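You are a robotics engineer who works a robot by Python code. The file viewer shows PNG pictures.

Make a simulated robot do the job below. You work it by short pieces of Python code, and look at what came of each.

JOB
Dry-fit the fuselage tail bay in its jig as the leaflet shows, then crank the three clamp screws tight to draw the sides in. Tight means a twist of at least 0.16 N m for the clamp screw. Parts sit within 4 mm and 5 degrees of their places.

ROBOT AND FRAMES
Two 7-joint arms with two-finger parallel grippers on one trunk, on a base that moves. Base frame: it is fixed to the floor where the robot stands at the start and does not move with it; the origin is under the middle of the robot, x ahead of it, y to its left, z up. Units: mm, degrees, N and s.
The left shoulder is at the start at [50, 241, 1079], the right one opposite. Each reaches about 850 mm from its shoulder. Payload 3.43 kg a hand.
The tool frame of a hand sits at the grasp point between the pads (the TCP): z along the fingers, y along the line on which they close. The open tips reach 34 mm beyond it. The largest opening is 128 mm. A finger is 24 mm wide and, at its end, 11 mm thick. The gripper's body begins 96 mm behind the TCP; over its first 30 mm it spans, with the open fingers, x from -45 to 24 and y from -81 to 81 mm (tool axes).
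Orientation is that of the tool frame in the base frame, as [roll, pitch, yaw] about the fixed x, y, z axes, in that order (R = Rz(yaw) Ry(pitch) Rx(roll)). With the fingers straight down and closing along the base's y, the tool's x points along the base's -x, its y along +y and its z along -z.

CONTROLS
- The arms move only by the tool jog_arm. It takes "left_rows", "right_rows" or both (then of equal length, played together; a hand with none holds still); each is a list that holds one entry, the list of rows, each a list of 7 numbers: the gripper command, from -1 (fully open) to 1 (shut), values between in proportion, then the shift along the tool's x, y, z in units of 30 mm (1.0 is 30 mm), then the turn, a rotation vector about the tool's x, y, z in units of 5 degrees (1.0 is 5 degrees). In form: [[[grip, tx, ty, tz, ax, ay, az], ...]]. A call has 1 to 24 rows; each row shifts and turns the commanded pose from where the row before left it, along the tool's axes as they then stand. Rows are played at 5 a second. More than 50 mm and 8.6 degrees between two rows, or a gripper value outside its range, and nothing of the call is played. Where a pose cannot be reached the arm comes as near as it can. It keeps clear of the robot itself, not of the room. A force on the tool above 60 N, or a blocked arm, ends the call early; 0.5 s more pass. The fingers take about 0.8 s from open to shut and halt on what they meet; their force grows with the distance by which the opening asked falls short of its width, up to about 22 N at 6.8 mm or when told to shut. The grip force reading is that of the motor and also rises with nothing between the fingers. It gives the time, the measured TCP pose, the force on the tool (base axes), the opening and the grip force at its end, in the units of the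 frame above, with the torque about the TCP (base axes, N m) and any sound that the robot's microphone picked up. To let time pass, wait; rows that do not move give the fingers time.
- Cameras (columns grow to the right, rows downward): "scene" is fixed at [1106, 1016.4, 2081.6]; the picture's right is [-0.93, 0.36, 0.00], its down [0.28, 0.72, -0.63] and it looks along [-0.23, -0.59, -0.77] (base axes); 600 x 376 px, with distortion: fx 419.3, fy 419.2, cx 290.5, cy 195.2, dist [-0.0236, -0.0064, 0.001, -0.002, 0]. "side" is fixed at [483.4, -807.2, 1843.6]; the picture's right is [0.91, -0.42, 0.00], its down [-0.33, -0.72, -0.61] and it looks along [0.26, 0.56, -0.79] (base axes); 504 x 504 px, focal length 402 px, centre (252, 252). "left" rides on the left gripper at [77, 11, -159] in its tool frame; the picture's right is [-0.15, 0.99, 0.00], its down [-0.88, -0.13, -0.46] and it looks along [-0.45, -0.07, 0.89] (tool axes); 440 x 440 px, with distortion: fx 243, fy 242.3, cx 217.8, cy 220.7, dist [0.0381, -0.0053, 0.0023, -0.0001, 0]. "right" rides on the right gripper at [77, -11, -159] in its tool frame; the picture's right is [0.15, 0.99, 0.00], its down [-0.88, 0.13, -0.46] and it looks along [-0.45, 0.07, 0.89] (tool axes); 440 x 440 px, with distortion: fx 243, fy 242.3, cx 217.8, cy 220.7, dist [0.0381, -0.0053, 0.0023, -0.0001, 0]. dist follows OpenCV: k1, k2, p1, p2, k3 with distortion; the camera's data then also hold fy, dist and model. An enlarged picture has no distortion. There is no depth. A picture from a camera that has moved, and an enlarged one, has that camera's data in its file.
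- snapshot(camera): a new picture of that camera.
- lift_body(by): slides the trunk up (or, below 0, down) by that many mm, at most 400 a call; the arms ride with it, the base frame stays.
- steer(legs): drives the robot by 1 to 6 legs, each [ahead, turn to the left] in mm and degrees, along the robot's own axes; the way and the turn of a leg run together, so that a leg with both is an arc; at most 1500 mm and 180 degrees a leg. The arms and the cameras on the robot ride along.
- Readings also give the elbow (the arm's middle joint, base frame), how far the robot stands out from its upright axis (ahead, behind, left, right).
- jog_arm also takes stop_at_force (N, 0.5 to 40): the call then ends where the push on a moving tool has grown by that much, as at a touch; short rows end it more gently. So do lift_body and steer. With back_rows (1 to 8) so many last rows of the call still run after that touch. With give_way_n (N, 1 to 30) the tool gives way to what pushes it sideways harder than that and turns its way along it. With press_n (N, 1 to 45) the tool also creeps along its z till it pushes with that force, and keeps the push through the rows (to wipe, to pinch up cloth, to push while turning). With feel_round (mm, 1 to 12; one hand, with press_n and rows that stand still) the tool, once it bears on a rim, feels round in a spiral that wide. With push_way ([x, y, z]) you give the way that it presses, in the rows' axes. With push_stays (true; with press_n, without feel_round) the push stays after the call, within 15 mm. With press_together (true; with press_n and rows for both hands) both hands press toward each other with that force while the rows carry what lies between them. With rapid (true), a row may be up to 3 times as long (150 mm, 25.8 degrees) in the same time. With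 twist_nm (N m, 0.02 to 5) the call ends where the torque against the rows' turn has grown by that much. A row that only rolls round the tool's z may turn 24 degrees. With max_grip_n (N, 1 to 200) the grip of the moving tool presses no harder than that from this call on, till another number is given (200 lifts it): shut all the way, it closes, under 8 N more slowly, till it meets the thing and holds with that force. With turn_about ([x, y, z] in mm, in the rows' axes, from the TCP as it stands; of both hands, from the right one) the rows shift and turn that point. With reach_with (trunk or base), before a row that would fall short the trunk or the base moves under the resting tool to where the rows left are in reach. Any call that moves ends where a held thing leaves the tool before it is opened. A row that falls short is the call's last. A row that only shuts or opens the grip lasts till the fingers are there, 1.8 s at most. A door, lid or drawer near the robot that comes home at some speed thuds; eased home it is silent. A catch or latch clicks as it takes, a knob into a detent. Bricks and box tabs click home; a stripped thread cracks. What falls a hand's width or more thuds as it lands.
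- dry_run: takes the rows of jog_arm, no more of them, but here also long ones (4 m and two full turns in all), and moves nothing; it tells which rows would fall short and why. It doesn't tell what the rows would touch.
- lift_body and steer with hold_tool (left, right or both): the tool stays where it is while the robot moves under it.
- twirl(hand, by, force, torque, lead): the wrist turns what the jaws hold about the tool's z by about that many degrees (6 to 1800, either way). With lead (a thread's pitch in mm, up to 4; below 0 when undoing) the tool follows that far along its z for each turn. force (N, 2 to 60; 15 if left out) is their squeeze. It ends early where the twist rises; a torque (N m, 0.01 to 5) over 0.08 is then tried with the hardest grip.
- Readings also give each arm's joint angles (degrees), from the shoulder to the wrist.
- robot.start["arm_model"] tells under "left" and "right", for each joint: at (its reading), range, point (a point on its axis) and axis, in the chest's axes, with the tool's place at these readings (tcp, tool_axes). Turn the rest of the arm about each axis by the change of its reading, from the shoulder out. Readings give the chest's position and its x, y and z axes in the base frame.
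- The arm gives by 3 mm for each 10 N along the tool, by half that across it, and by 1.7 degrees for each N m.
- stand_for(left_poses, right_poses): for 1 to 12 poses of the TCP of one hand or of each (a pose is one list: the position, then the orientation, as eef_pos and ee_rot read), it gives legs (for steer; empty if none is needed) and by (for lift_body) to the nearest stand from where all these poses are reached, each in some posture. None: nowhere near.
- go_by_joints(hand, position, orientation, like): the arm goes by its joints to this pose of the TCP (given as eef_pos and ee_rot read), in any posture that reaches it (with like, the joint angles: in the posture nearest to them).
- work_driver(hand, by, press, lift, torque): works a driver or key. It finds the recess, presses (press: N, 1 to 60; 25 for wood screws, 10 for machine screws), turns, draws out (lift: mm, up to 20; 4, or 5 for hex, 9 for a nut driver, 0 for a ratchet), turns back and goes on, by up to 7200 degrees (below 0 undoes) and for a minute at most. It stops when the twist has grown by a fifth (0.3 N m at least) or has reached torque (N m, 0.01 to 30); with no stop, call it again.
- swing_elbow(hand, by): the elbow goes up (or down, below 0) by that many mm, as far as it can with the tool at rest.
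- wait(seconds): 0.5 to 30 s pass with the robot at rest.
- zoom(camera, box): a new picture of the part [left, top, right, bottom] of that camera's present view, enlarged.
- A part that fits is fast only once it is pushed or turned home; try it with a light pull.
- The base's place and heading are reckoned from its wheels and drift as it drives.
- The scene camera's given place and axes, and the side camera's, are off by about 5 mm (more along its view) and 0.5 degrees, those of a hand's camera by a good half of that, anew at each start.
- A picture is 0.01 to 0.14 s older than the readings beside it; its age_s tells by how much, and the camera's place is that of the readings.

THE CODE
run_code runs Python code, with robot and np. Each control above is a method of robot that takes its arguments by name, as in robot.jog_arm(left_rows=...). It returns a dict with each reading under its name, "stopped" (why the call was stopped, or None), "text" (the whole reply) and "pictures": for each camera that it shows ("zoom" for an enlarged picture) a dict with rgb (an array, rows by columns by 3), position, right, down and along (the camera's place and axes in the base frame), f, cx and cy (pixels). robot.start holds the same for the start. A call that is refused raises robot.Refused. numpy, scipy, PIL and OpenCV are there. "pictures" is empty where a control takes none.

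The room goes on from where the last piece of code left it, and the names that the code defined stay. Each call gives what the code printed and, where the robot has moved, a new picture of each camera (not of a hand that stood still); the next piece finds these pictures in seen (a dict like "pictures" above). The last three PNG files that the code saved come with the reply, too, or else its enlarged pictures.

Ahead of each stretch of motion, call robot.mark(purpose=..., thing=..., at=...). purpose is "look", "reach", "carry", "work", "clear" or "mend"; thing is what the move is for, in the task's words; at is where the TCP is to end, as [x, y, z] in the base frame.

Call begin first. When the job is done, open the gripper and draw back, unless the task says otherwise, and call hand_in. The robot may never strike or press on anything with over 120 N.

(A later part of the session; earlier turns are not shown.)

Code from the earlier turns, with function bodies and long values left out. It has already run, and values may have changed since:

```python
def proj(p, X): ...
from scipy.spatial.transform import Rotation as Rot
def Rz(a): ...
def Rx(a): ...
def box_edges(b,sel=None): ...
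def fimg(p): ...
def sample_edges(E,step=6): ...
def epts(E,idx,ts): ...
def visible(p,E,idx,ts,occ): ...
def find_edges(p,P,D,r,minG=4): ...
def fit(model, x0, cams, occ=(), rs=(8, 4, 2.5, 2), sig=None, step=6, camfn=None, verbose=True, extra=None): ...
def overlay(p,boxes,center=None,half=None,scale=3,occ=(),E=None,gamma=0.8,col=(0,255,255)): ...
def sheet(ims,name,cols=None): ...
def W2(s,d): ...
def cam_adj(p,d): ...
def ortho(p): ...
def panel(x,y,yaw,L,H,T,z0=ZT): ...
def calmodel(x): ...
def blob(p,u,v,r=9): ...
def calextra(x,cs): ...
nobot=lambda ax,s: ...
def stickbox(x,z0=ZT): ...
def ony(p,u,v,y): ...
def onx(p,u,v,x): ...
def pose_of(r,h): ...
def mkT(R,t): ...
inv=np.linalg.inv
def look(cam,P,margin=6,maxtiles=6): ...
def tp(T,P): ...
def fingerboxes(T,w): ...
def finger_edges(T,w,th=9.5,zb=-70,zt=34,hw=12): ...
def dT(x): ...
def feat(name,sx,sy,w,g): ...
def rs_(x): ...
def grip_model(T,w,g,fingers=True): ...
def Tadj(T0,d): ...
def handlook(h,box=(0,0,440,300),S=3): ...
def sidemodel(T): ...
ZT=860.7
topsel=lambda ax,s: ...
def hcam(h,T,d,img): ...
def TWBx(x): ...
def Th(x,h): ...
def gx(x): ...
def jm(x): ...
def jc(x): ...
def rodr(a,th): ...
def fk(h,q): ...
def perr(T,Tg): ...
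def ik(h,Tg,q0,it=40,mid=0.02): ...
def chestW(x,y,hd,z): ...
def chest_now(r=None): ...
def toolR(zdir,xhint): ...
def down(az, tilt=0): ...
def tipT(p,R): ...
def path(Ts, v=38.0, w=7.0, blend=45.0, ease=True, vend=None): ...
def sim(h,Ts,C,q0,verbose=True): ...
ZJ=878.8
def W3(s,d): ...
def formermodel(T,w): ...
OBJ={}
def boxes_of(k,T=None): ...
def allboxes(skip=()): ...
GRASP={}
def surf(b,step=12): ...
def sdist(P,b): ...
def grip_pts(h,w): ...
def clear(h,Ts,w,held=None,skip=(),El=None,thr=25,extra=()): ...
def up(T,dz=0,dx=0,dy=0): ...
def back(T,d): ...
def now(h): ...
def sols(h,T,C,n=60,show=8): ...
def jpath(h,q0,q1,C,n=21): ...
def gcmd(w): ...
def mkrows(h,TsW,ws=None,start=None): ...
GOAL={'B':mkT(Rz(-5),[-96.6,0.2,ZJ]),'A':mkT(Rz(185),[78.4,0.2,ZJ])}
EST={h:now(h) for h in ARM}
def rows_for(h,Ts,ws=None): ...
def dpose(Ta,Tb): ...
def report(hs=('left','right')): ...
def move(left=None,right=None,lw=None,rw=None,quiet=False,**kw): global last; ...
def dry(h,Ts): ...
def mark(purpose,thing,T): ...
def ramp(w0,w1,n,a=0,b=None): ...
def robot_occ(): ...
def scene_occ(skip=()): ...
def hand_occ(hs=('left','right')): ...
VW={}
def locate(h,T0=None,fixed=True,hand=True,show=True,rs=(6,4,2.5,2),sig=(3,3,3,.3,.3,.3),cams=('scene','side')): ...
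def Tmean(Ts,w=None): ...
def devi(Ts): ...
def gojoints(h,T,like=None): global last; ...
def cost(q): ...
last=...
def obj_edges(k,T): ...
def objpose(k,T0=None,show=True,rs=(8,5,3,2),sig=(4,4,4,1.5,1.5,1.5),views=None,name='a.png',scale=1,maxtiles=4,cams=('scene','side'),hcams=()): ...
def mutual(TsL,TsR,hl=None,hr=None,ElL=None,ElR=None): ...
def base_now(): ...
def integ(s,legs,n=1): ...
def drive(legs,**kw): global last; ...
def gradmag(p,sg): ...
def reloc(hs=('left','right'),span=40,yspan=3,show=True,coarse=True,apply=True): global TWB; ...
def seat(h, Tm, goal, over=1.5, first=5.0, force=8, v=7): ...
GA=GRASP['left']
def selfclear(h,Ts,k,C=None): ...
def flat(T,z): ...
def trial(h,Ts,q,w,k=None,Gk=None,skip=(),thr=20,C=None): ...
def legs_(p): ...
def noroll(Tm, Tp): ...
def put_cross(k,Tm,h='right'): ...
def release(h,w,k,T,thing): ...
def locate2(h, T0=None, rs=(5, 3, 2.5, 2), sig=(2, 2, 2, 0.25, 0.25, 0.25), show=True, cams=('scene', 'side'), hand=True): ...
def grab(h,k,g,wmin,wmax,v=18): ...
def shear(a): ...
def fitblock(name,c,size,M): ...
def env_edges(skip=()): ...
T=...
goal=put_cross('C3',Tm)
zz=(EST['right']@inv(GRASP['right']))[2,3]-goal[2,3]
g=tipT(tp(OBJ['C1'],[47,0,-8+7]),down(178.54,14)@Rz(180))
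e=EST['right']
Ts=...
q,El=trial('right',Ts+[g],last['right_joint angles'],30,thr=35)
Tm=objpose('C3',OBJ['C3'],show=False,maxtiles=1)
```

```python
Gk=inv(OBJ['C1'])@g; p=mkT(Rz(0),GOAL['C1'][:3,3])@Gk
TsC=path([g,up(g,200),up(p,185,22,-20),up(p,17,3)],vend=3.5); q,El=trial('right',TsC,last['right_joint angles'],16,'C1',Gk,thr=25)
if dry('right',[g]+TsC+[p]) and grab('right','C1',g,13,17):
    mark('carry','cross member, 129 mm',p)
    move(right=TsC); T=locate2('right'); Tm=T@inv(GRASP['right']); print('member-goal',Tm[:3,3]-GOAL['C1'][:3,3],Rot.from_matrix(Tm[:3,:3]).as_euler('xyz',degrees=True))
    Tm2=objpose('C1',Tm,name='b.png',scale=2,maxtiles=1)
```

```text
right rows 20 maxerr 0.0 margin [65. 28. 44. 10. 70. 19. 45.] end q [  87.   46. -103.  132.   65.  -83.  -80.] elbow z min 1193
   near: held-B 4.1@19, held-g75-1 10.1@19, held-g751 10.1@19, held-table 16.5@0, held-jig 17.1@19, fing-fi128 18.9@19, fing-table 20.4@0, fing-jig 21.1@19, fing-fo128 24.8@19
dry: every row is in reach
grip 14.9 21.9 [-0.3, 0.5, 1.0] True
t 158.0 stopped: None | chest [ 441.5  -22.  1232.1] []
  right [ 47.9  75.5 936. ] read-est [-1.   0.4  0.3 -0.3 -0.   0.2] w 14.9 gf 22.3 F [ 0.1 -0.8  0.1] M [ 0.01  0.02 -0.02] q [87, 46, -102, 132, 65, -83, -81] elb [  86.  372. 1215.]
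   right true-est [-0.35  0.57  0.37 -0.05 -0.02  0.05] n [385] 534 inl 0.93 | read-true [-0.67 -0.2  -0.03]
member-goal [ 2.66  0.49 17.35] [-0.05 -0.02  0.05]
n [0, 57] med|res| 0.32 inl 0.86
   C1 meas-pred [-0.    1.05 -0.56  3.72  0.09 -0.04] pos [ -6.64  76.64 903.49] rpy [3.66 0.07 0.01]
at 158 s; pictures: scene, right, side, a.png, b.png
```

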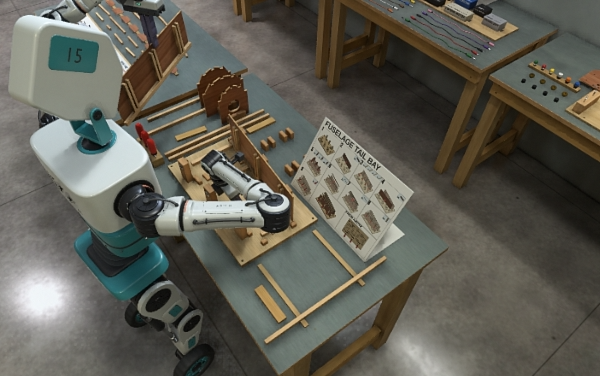

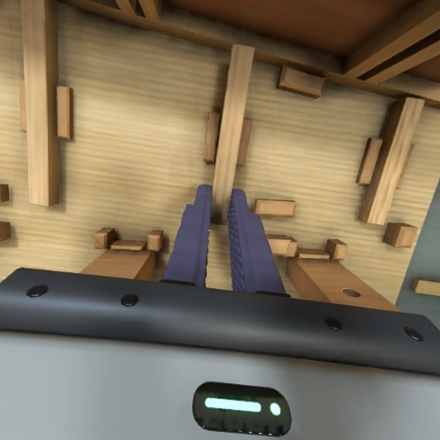

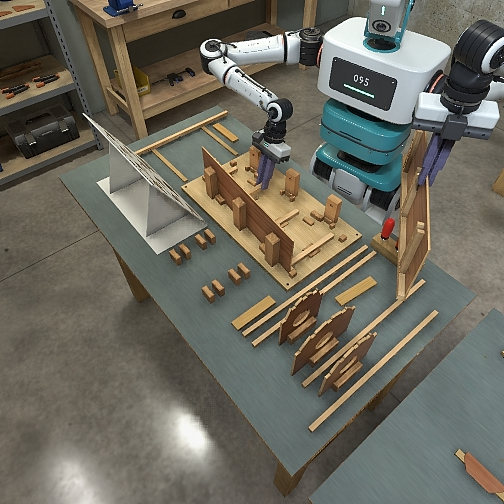

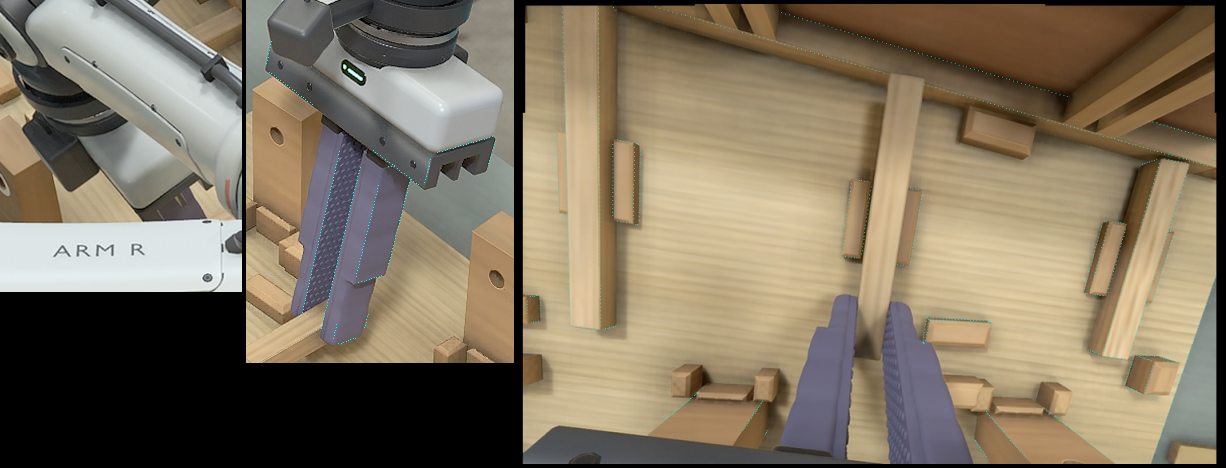

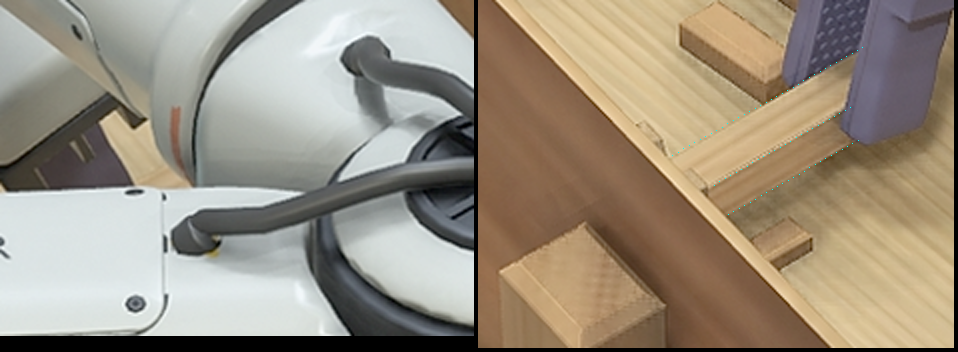

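```python
EST['right']=T
goal=put_cross('C1',Tm)
zz=(EST['right']@inv(GRASP['right']))[2,3]-goal[2,3]; print('height over goal',zz)
if zz<2.5:
    release('right',26,'C1',goal,'cross member, 129 mm')
    e=EST['right']; parkR=mkT(down(200),[170,570,1070])
    TsR=path([e,up(e,140),mkT(down(290),[60,330,1085]),parkR],w=8); q,ElR=trial('right',TsR,last['right_joint angles'],26,thr=35); dry('right',TsR)
    EST['left']=now('left'); TmA=objpose('A'); GRASP['left']=inv(TmA)@EST['left']
    GOAL['A']=mkT(Rz(185),[78.5,0.0,ZJ]); pA=GOAL['A']@GRASP['left']; print(pA[:3,3])
    TsL=path([EST['left'],mkT(down(255),[55,-170,1255]),up(pA,150,-6),up(pA,27,-1)],v=26,w=4.5,vend=3.5); q,ElL=trial('left',TsL,last['left_joint angles'],4,'A',GRASP['left'],thr=35); selfclear('left',TsL,'A'); dry('left',TsL+[pA])
    for d in (8,12): mutual([EST['left']]*d+TsL,TsR,'A',None,None,ElR)
```

```text
t 159.3 stopped: None | chest [ 441.7  -21.9 1232.1] []
  right [ 44.8  74.8 917.4] read-est [-1.1 -0.3 -0.1 -0.3  0.2  0.2] w 14.9 gf 22.1 F [ 0.8 -0.7  0.8] M [-0.02  0.11  0.03] q [85, 46, -103, 131, 62, -81, -81] elb [  84.  372. 1209.]
height over goal -1.2000000000000455
right rows 26 maxerr 0.0 margin [64. 24. 45.  9. 64.  6. 89.] end q [  94.  123.  -78.  103.   91. -105.  -30.] elbow z min 1214
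   near: fing-C1 6.1@0, fing-fi128 13.2@0, fing-jig 18.8@0, fing-g75-1 23.8@0, fing-g751 23.8@0, fing-fo128 24.2@0
dry: every row is in reach
n [317, 289] med|res| 0.93 inl 0.53
   A meas-pred [-4.17 -3.51 -4.17 -0.25  0.16 -0.38] pos [  60.51 -419.2  1156.3 ] rpy [  0.38   0.41 125.22]
[  80.87  -26.24 1036.85]
left rows 24 maxerr 0.0 margin [ 28.  21.  31.  47. 106.   2.  45.] end q [ 128.   -2. -115.   97.  -51.   64.  -14.] elbow z min 1418
   near: held-fo-128 7.4@23, held-fo128 7.4@23, held-cblk0-1 7.5@23, held-cblk01 7.5@23, held-cblk1-1 7.5@23, held-cblk11 7.5@23, held-cblk2-1 7.5@23, held-cblk21 7.5@23, held-stop-11 9.0@23, held-stop11 9.2@23, held-C1 11.3@23, held-C2 11.3@23
   held-to-body 68
dry: every row is in reach
   hands apart (191, 20)
   hands apart (191, 24)
at 160 s; pictures: scene, right, side, a.png
```

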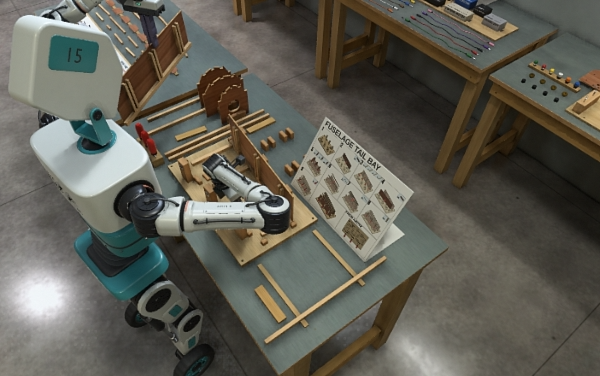

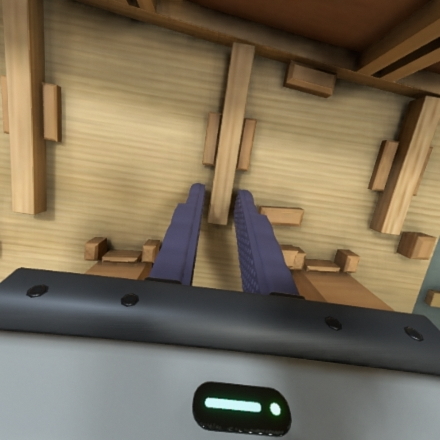

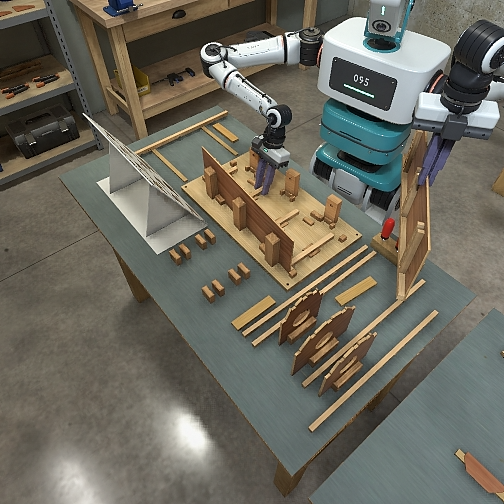

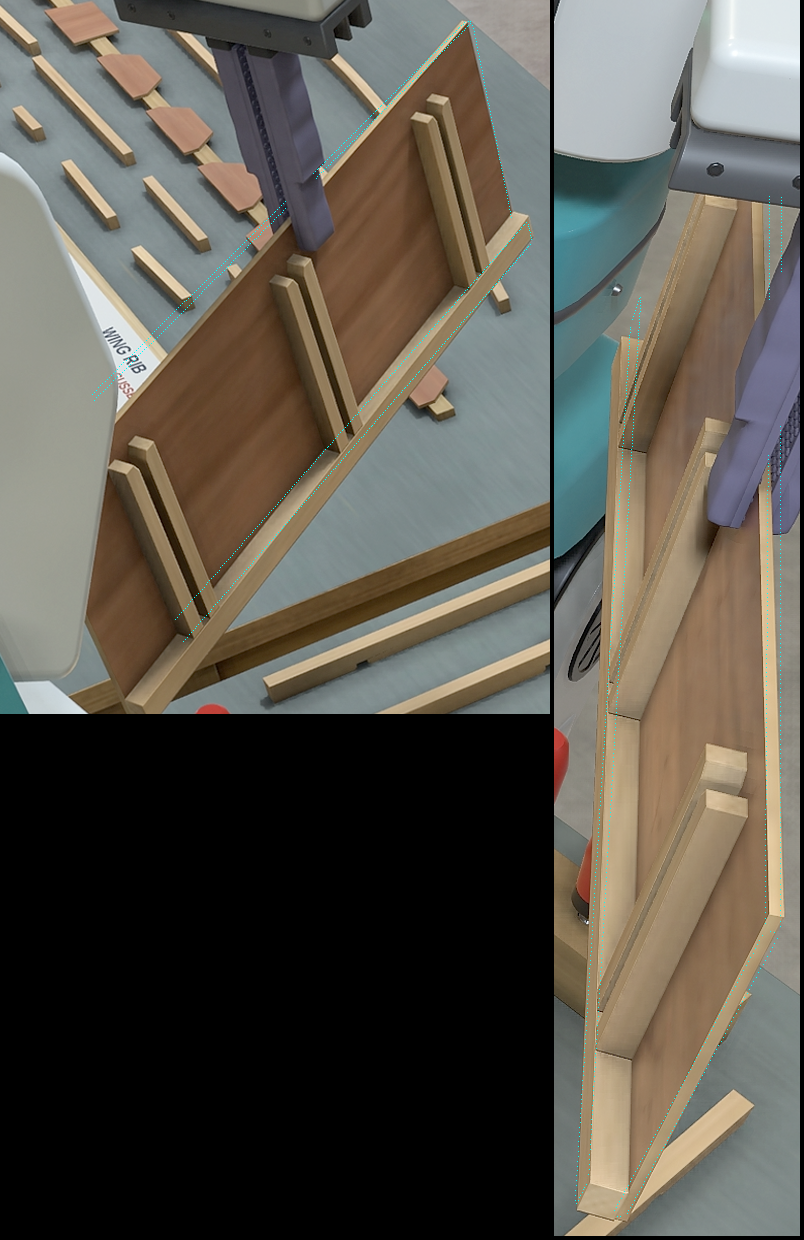

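```python
GA0=GA.copy(); V=VW['obj']; Tp=EST['left']@inv(GA0)
def pivot(T,ang,c=(0,31,135)): return T@mkT(np.eye(3),c)@mkT(Rx(ang),[0,0,0])@mkT(np.eye(3),-np.array(c))
def escore(k,T,V):
    E,B=obj_edges(k,T); idx,ts=sample_edges(E,4); P,D=epts(E,idx,ts); D=D/np.linalg.norm(D,axis=1)[:,None]; s=0
    for p in V:
        if '_g' not in p: p['_g']=gradmag(p,1.5)
        v=visible(p,E,idx,ts,B); q=proj(p,P[v]); d=proj(p,P[v]+D[v])-q; d/=np.linalg.norm(d,axis=1)[:,None]; q=np.round(q).astype(int)
        s+=np.minimum(np.linalg.norm(p['_g'][0][q[:,1],q[:,0]]*-d[:,1:]+p['_g'][1][q[:,1],q[:,0]]*d[:,:1],axis=1),12).sum()
    return s
c=sorted([(escore('A',up(pivot(Tp,a),dz),V),a,dz) for a in np.arange(-14,14.1,0.5) for dz in (-6,-4,-2,0,2)],reverse=True); print(c[:3])
TmA=objpose('A',up(pivot(Tp,c[0][1]),c[0][2]),views=V)
GRASP['left']=inv(TmA)@EST['left']
print('tip in panel frame',tp(GRASP['left'],[0,0,34]),'was',tp(GA0,[0,0,34]),'tool z',GRASP['left'][:3,2])
```

```text
[(np.float64(4861.852850202771), np.float64(2.5), 0), (np.float64(4768.142225181553), np.float64(3.0), 0), (np.float64(4741.308249990768), np.float64(0.0), -6)]
n [351, 392] med|res| 0.44 inl 0.75
   A meas-pred [-1.53 -0.65  1.47 -0.58  0.06 -0.02] pos [  58.34 -419.79 1160.73] rpy [  2.98   0.74 125.57]
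tip in panel frame [ -1.28  29.45 118.42] was [  0.  31. 120.] tool z [ 0.01 -0.05 -1.  ]
at 160 s; pictures: a.png
```

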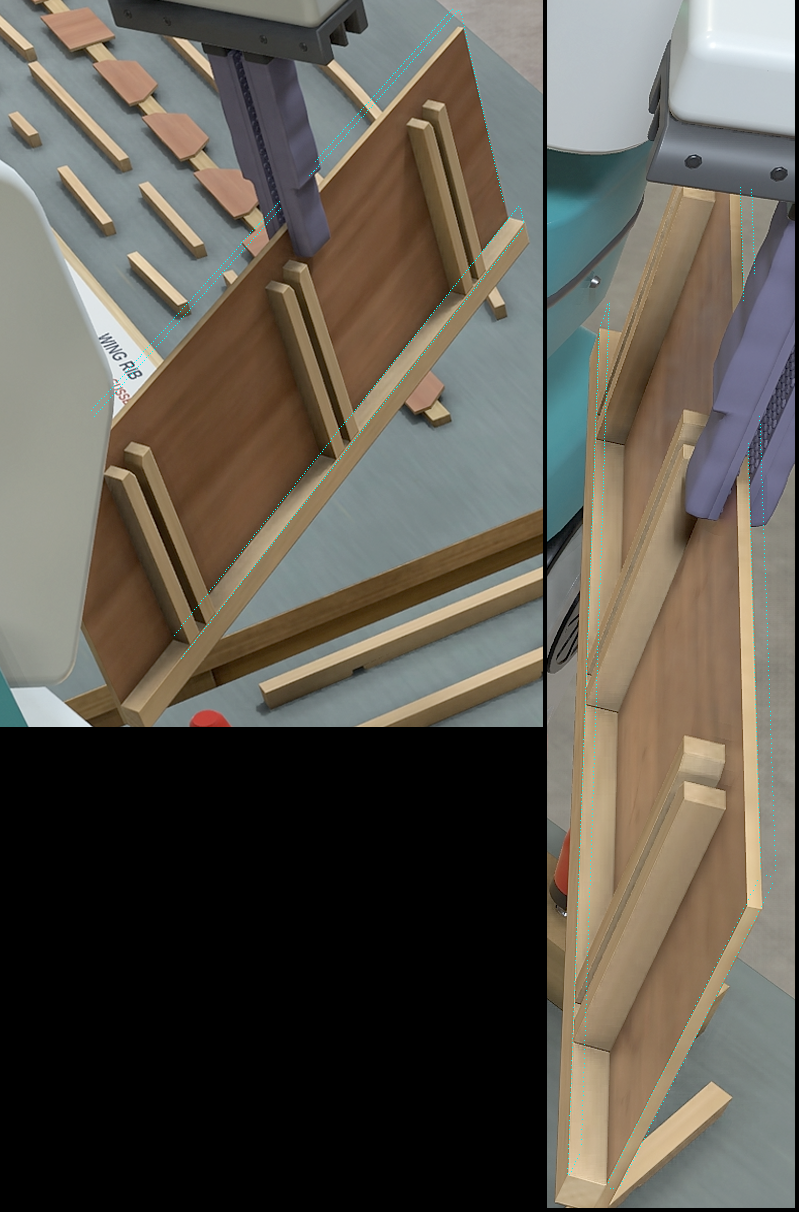

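```python
def slid(a,dy,dz): return pivot(Tp,a)@mkT(np.eye(3),[0,dy,dz])
c=sorted([(round(escore('A',slid(a,dy,dz),V)),a,dy,dz) for a in np.arange(0,7.1,0.5) for dy in (-6,-3,0,3) for dz in np.arange(-22,-3,2)],reverse=True); print(c[:3])
TmA=objpose('A',slid(*c[0][1:]),views=V)
GRASP['left']=inv(TmA)@EST['left']
print('tip in panel frame',tp(GRASP['left'],[0,0,34]),'was',tp(GA0,[0,0,34]),'tool z',GRASP['left'][:3,2], last['left_width'],last['left_grip_force'])
```

```text
[(9313, np.float64(3.0), 0, np.int64(-14)), (9271, np.float64(3.0), -3, np.int64(-14)), (9138, np.float64(3.0), 3, np.int64(-14))]
n [592, 622] med|res| 0.22 inl 0.97
   A meas-pred [-1.19 -0.12  1.01 -0.06  0.21 -0.15] pos [  57.14 -420.45 1146.08] rpy [  3.31   0.23 125.45]
tip in panel frame [ -0.47  29.61 132.96] was [  0.  31. 120.] tool z [-0.   -0.06 -1.  ] 3.8 22.1
at 160 s; pictures: a.png
```

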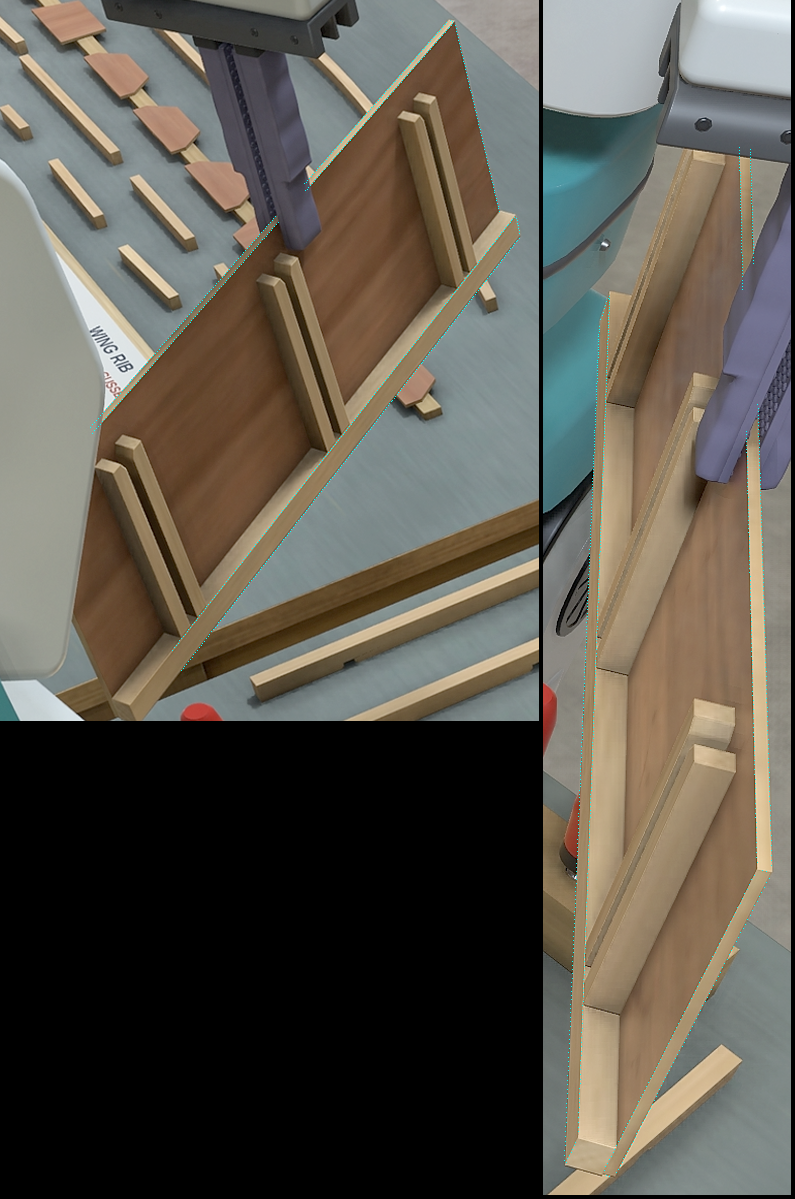

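```python
pA=GOAL['A']@GRASP['left']
TsL=path([EST['left'],mkT(down(255),[55,-170,1265]),up(pA,150,-6),up(pA,31,-1)],v=28,w=5,vend=3.5); q,ElL=trial('left',TsL,last['left_joint angles'],4,'A',GRASP['left'],thr=30); selfclear('left',TsL,'A')
TsL2=[EST['left']]*6+TsL; mutual(TsL2,TsR,'A',None,None,ElR)
if dry('left',TsL+[pA]):
    mark('carry','front side panel',pA)
    move(left=TsL2,right=TsR,rw=ramp(26,32,len(TsR),5,8))
    Tm=objpose('A',EST['left']@inv(GRASP['left'])); print('goal-meas',dpose(Tm,GOAL['A']))
```

```text
left rows 22 maxerr 0.0 margin [ 28.  24.  31.  45. 106.   2.  45.] end q [ 130.    1. -115.   99.  -49.   62.  -16.] elbow z min 1424
   near: held-fo-128 11.2@21, held-fo128 11.2@21, held-cblk0-1 11.3@21, held-cblk01 11.3@21, held-cblk1-1 11.3@21, held-cblk11 11.3@21, held-cblk2-1 11.3@21, held-cblk21 11.3@21, held-stop-11 13.0@21, held-stop11 13.1@21, held-C1 15.3@21, held-C2 15.3@21
   held-to-body 65
   hands apart (190, 17)
dry: every row is in reach
t 167.3 stopped: None | chest [ 441.4  -22.4 1234.1] []
  left [  78.9  -32.2 1078. ] read-est [-1.7 -0.9  1.3 -0.1 -0.2 -0.1] w 3.8 gf 21.9 F [-1.3  0.2 -3.2] M [-0.07 -0.02 -0.02] q [137, -3, -123, 99, -38, 57, -24] elb [ 215. -274. 1452.]
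  right [ 168.3  570.5 1069.3] read-est [-1.7  0.5 -0.7 -0.1  0.3  0.1] w 32.1 gf 0.1 F [-0.2  0.4  0.1] M [-0.02 -0.01  0.01] q [82, 125, -74, 103, 97, -98, -31] elb [ 457.  495. 1259.]
n [478, 782] med|res| 0.26 inl 0.97
   A meas-pred [-0.64  0.98  2.74 -0.13 -0.37  0.06] pos [ 76.86   0.98 912.54] rpy [   0.16    0.35 -174.94]
goal-meas [  1.64  -0.98 -33.74   0.13   0.37  -0.06]
at 167 s; pictures: scene, right, left, side, a.png
```

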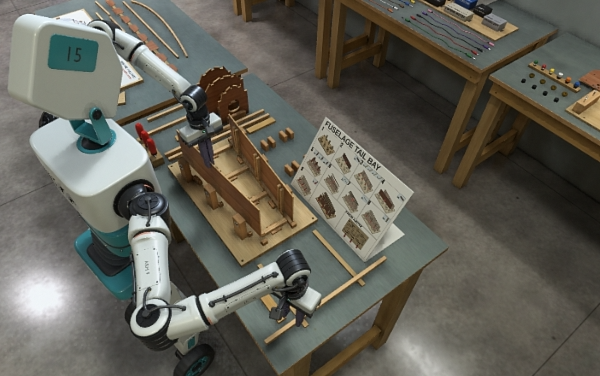

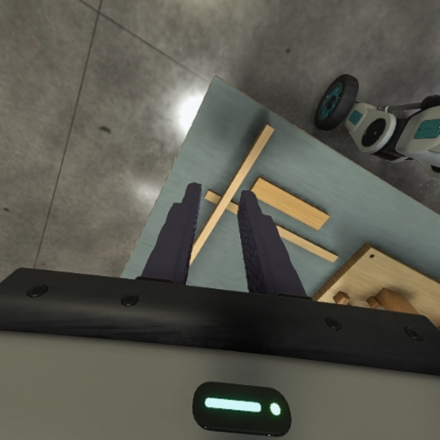

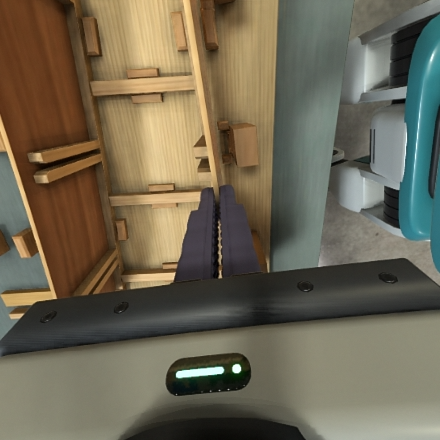

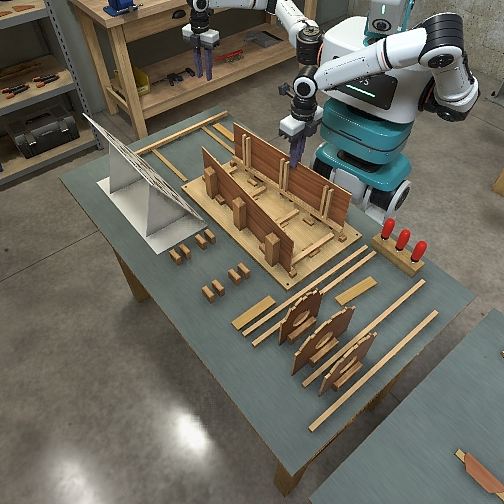

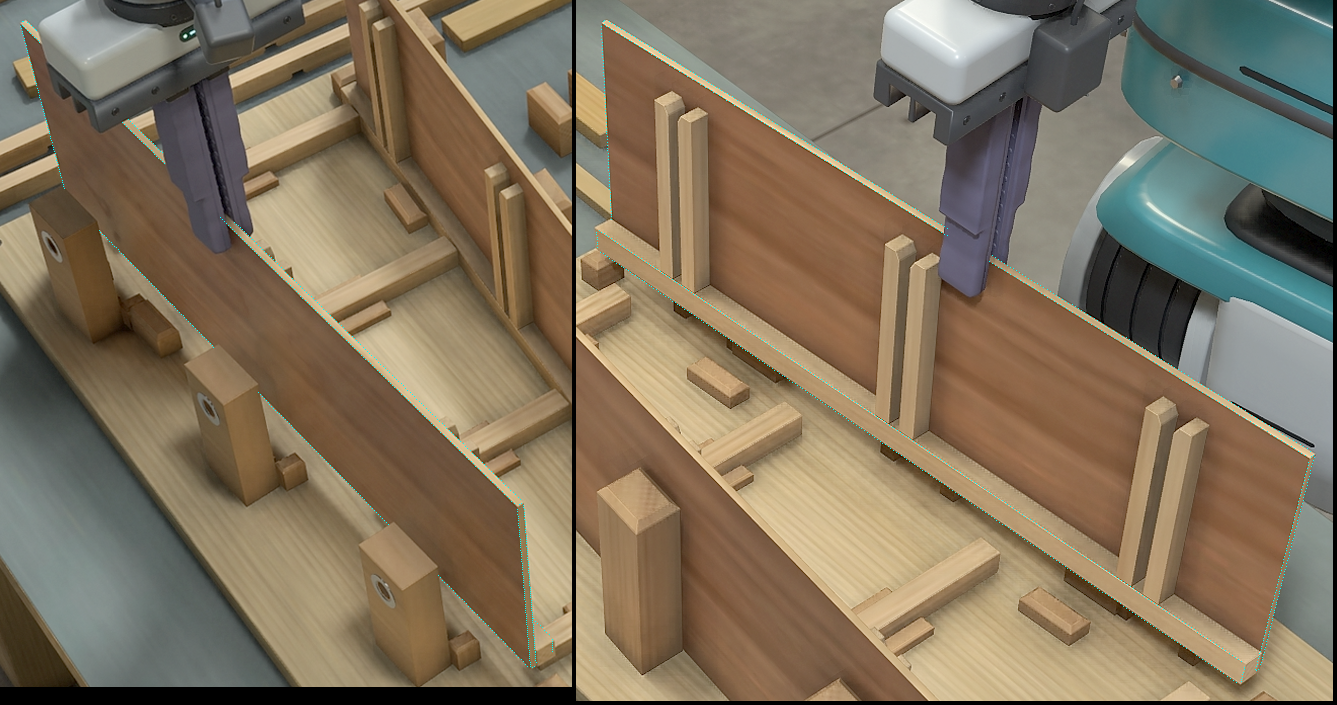

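```python
GOAL['A']=mkT(Rz(185),[78.8,0.0,ZJ])
seat('left',Tm,GOAL['A'],first=8,force=7,over=2)
Tm=objpose('A',EST['left']@inv(GRASP['left'])); print('goal-meas',dpose(Tm,GOAL['A']))
```

```text
t 169.7 stopped: stopped in row 7 (left hand): the force on the tool changed by as much as was asked; the commanded pose now lies on the row's line, as far along as the tool got | chest [ 441.5  -22.4 1234. ] []
  left [  81.6  -33.4 1045.7] read-est [-1.6 -0.9  1.3 -0.1 -0.2 -0.1] w 3.8 gf 22.0 F [-0.3  0.8 -2.4] M [ 0.05  0.03 -0.01] q [135, -4, -125, 102, -40, 51, -22] elb [ 205. -270. 1443.]
n [405, 707] med|res| 0.11 inl 0.98
   A meas-pred [ 1.32 -1.28 -0.67 -0.12  0.06 -0.09] pos [ 79.53  -0.71 879.74] rpy [  -0.03   -0.11 -175.01]
goal-meas [-0.73  0.71 -0.94 -0.02 -0.11  0.01]
at 170 s; pictures: scene, left, side, a.png
```

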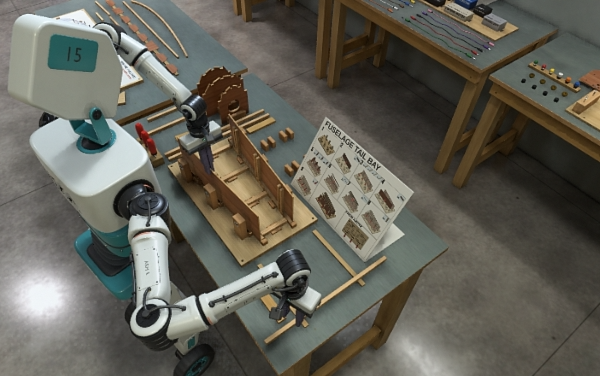

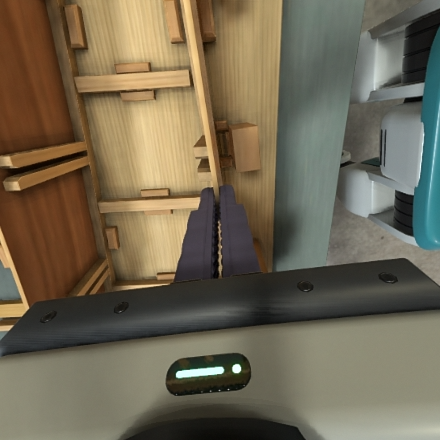

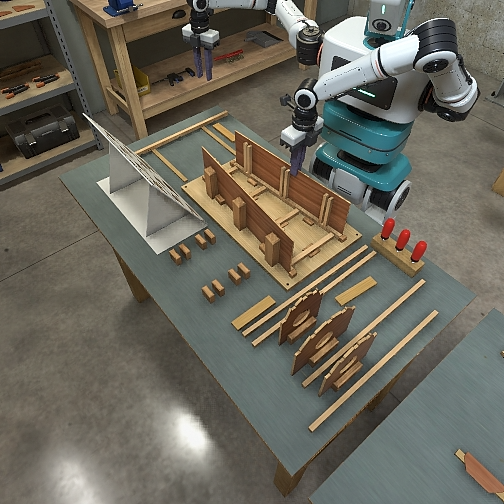

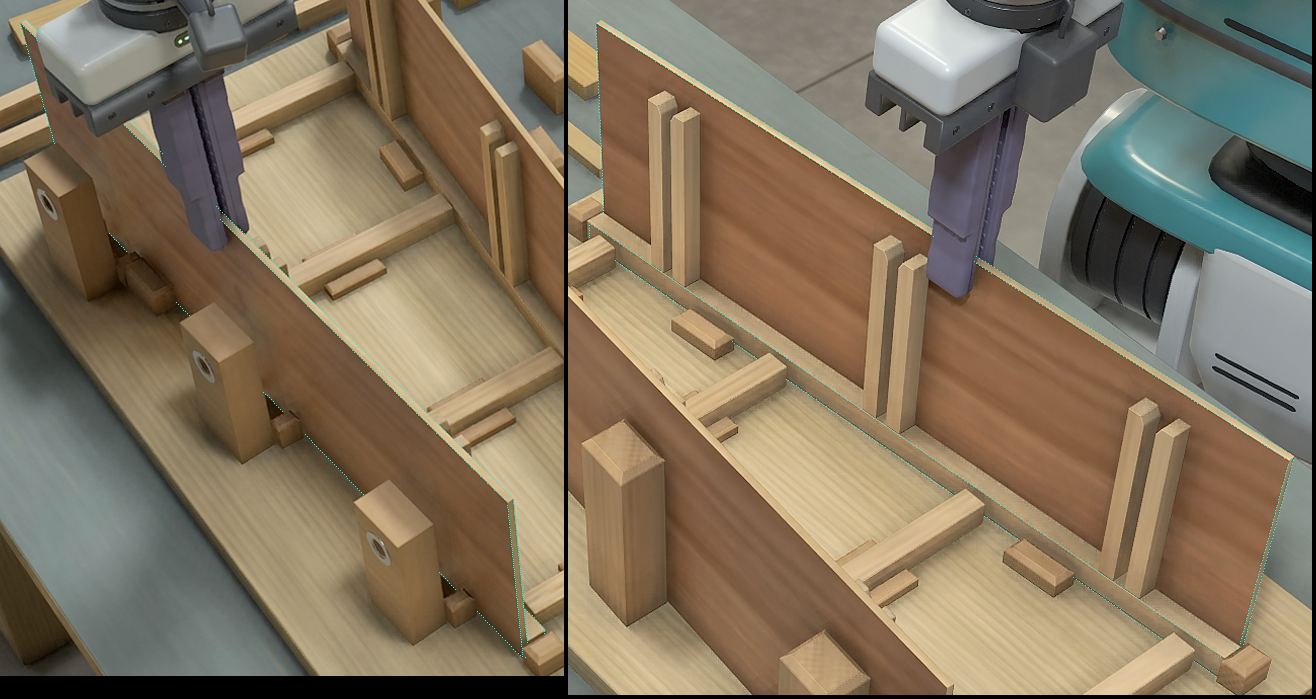

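```python
T1=up(EST['left'],-0.8,-0.9,0.6)
move(left=[T1,T1],quiet=True)
release('left',26,'A',GOAL['A'],'front side panel')
Tm=objpose('A',GOAL['A']); OBJ['A']=flat(Tm,ZJ)
TmB=objpose('B',show=False)
for k in ('C1','C2','C3','C4'): objpose(k,show=False,maxtiles=1,rs=(3,2),sig=(1,1,.3,.3,.3,.5))
```

```text
n [401, 716] med|res| 0.13 inl 0.97
   A meas-pred [0.48 0.52 0.14 0.03 0.05 0.04] pos [ 79.28   0.52 878.94] rpy [  -0.04   -0.05 -174.96]
n [714, 507] med|res| 0.15 inl 0.95
   B meas-pred [-0.23  0.11  0.   -0.    0.01 -0.05] pos [-96.55   0.06 879.08] rpy [-0.   -0.04 -5.06]
n [82, 65] med|res| 0.23 inl 0.99
   C1 meas-pred [-0.22 -0.16 -0.4  -0.02 -0.05  0.14] pos [ -9.52  74.94 886.3 ] rpy [-0.02 -0.05  0.14]
n [103, 46] med|res| 0.23 inl 0.95
   C2 meas-pred [ 0.46 -0.01 -0.06 -0.02 -0.01 -0.19] pos [ -8.84 218.29 886.64] rpy [  0.02   0.01 179.81]
n [104, 168] med|res| 0.22 inl 0.99
   C3 meas-pred [-0.95 -0.23 -0.32  1.41  0.05 -0.34] pos [ -10.25 -218.23  886.38] rpy [ 1.41  0.05 -0.34]
n [107, 85] med|res| 0.24 inl 0.98
   C4 meas-pred [ 0.01  0.01 -0.45 -0.03 -0.15  0.01] pos [-10.07 -74.98 886.25] rpy [-0.03 -0.15  0.04]
at 171 s; pictures: scene, left, side, a.png
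```

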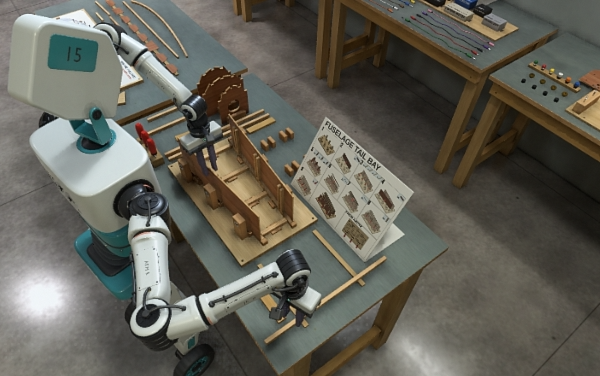

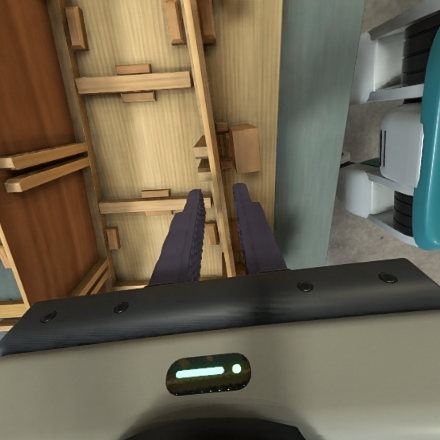

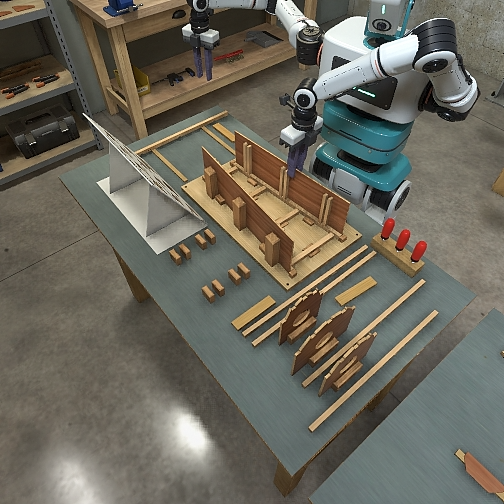

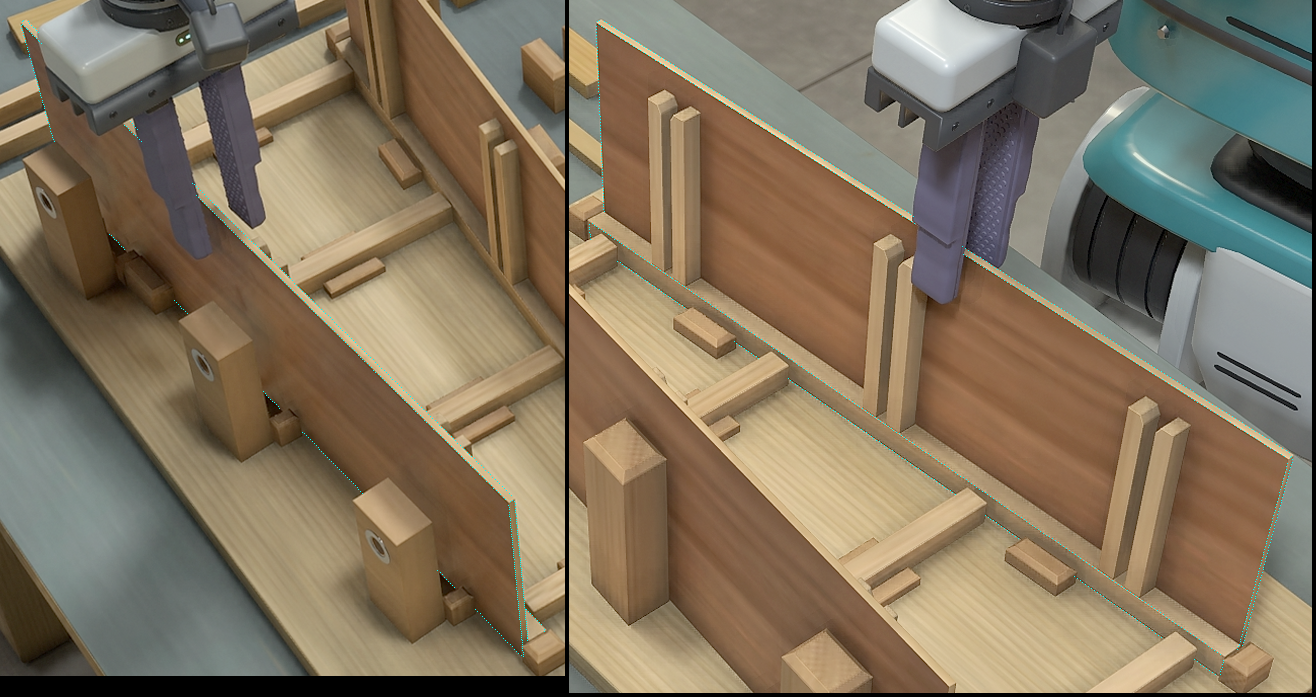

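```python
OBJ['B']=flat(TmB,ZJ); CF=chest_now()
for k,y in (('Fw',-170),('Fm',0),('Fn',170)):
    OBJ[k][2,3]=ZT; GOAL[k]=mkT(np.eye(3),[-8.8,y+0.2,ZJ+16])
def fgrasp(k,tl): return tipT(tp(OBJ[k],[-8,0,137]),down(180,tl))
def fcarry(k,g):
    Gk=inv(OBJ[k])@g; p=GOAL[k]@Gk; hz=1029+22-(ZJ+16)
    return Gk,p,[g,up(g,60),up(g,1052-ZT,150),up(p,hz,0,-70),up(p,hz-8,0,-14)]
q=np.array(last['left_joint angles']); prev=EST['left']
for k,tl in (('Fw',25),('Fm',32)):
    g=fgrasp(k,tl); Gk,p,W_=fcarry(k,g); print(k)
    q,El=trial('left',path([prev,up(prev,70),up(back(g,70),40),g]),q,30,thr=25)
    q,El=trial('left',path(W_)+path([W_[-1],up(p,125),p]),q,6,k,Gk,thr=25); prev=p
g=fgrasp('Fn',25); q,El=trial('left',path([prev,up(prev,70),up(back(g,70),40),g]),q,30,thr=25)
sheet([np.zeros((8,8,3),np.uint8)],'a.png')
```

```text
Fw
left rows 21 maxerr 53.7 margin [32. 19. 23. 43. 64. 43.  0.] end q [  88.   34.  -82.   48. -100.   68. -172.] elbow z min 1226
   near: fing-Fw 12.2@20, fing-A 13.2@0
left rows 22 maxerr 35.6 margin [51. 52. 48. 28. 62. 24.  0.] end q [ 106.   30.  -99.  116. -102.   77. -101.] elbow z min 1232
   near: held-B -0.7@17, held-A -0.2@21, held-frackFw-1 0.5@0, held-frackFw1 0.5@0, held-rpost0 5.4@18, held-cblk01 15.1@21, held-jig 16.1@21, held-cblk0-1 16.2@21, held-table 16.7@0, held-cledge0 18.5@21, held-ro-128 20.8@21, held-fo-128 20.8@21
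Fm
left rows 17 maxerr 72.0 margin [57. 53. 49. 28. 61. 34.  1.] end q [  85.   43.  -82.   56. -103.   57. -171.] elbow z min 1215
   near: fing-Fm 12.2@14
left rows 29 maxerr 49.0 margin [49. 21. 36. 33. 59. 27.  1.] end q [ 110.   -2. -102.  103. -105.   77.  -81.] elbow z min 1222
   near: held-B -0.6@24, held-A -0.2@24, held-frackFm-1 0.5@0, held-frackFm1 0.5@0, held-rpost1 5.5@25, held-cblk11 15.1@28, held-jig 16.1@28, held-cblk1-1 16.2@28, held-table 16.3@0, held-cledge1 18.7@28, held-fpost1 23.2@28
left rows 18 maxerr 0.0 margin [54. 21. 47. 41. 61. 35. 11.] end q [  95.   29.  -99.   57.  -91.   63. -161.] elbow z min 1256
   near: fing-Fn 12.2@17
at 171 s; pictures: a.png
```

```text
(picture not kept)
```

```python
def fgrasp(k,tl): return tipT(tp(OBJ[k],[-8,0,137]),down(180,tl)@Rz(180))
q=np.array(last['left_joint angles']); prev=EST['left']
for k,tl in (('Fw',25),('Fm',30)):
    g=fgrasp(k,tl); Gk,p,W_=fcarry(k,g); print(k)
    q,El=trial('left',path([prev,up(prev,70),up(back(g,70),30),g]),q,30,thr=25)
    q,El=trial('left',path(W_)+path([W_[-1],up(p,125),p]),q,6,k,Gk,thr=25); prev=p
g=fgrasp('Fn',22); q,El=trial('left',path([prev,up(prev,70),up(back(g,70),30),g]),q,30,thr=25)
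Gk,p,W_=fcarry('Fn',g); q2,El=trial('left',path(W_)+[p],q,6,'Fn',Gk,thr=25)
q2,El=trial('left',path(W_)+[p],q,6,'Fn',Gk,thr=25,C=chestW(441,-25,172,1232))
sheet([np.zeros((8,8,3),np.uint8)],'a.png')
```

```text
Fw
left rows 20 maxerr 0.0 margin [ 31.  19.   9.  43. 106.  54. 150.] end q [ 105.   27. -129.   46.  -58.   53.    0.] elbow z min 1295
   near: fing-Fw 12.2@19, fing-A 13.2@0
left rows 22 maxerr 0.0 margin [29. 47. 20. 27. 71. 41. 91.] end q [ 125.   24. -119.  117.  -93.   59.   81.] elbow z min 1300
   near: held-B -0.7@17, held-A -0.2@21, held-frackFw-1 0.5@0, held-frackFw1 0.5@0, held-rpost0 5.4@18, held-cblk01 15.1@21, held-jig 16.1@21, held-cblk0-1 16.2@21, held-table 16.7@0, held-cledge0 18.5@21, held-ro-128 20.8@21, held-fo-128 20.8@21
Fm
left rows 17 maxerr 0.0 margin [41. 48. 30. 28. 74. 49. 93.] end q [  95.   35. -105.   38.  -73.   56.  -10.] elbow z min 1250
   near: fing-Fm 12.2@14
left rows 29 maxerr 0.0 margin [42. 19. 41. 35. 66. 34. 74.] end q [ 116.   -4. -106.  101.  -98.   70.   98.] elbow z min 1257
   near: held-B -0.6@24, held-A -0.2@24, held-frackFm-1 0.5@0, held-frackFm1 0.5@0, held-rpost1 5.5@25, held-cblk11 15.1@28, held-jig 16.1@28, held-cblk1-1 16.2@28, held-table 16.3@0, held-cledge1 18.7@28, held-fpost1 23.2@28
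left rows 18 maxerr 0.0 margin [49. 20. 42. 43. 68. 41. 76.] end q [  97.   25. -103.   50.  -85.   65.   15.] elbow z min 1263
   near: fing-Fn 12.2@17
left rows 24 maxerr 198.2 margin [38.  1. 24. 48. 79. 26. 74.] end q [ 132.  -22. -123.   65.  -58.   56.   98.] elbow z min 1270
   near: held-B -0.6@23, held-A -0.1@23, held-frackFn-1 0.5@0, held-frackFn1 0.5@0, held-rpost2 5.7@23, held-cblk21 15.1@23, held-jig 16.1@23, held-cblk2-1 16.3@23, held-table 16.5@0, held-cledge2 18.8@23, held-ri128 21.3@23, held-fi128 21.5@23
left rows 24 maxerr 0.0 margin [42.  9. 40. 32. 72. 15. 76.] end q [ 112.  -14. -105.   75.  -85.   78.   96.] elbow z min 1272
   near: held-B -0.6@23, held-A -0.1@23, held-frackFn-1 0.5@0, held-frackFn1 0.5@0, held-rpost2 5.7@23, held-cblk21 15.1@23, held-jig 16.1@23, held-cblk2-1 16.3@23, held-table 16.5@0, held-cledge2 18.8@23, held-ri128 21.3@23, held-fi128 21.5@23
at 171 s; pictures: a.png
```

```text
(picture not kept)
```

```python
k='Fw'; g=fgrasp(k,25); e=EST['left']=now('left')
Ts=path([e,up(e,65),up(back(g,60),35),up(g,52,6)]); q,El=trial('left',Ts,last['left_joint angles'],30,thr=30)
mark('reach','wide former',g)
if dry('left',Ts+[g]):
    move(left=Ts,lw=ramp(26,32,len(Ts),3,6)); EST['left']=locate2('left')
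```

```text
left rows 18 maxerr 0.0 margin [ 31.  19.   9.  43. 108.  54. 150.] end q [ 111.   28. -131.   47.  -56.   57.    0.] elbow z min 1324
   near: fing-A 11.7@0, fing-Fw 18.1@17
dry: every row is in reach
t 175.2 stopped: None | chest [ 441.5  -22.4 1233.8] []
  left [-205.2 -460.9 1082.4] read-est [-2.5 -0.5  1.9  0.5 -0.  -0.4] w 32.0 gf 0.1 F [-0.2  0.1  0. ] M [ 0.01 -0.02  0.01] q [109, 29, -124, 46, -61, 60, 0] elb [ 193. -447. 1313.]
   left true-est [-3.46 -0.27  1.23  0.36  0.15 -0.47] n [294, 473] 711 inl 0.96 | read-true [ 0.94 -0.28  0.68]
at 175 s; pictures: scene, left, side, a.png
```

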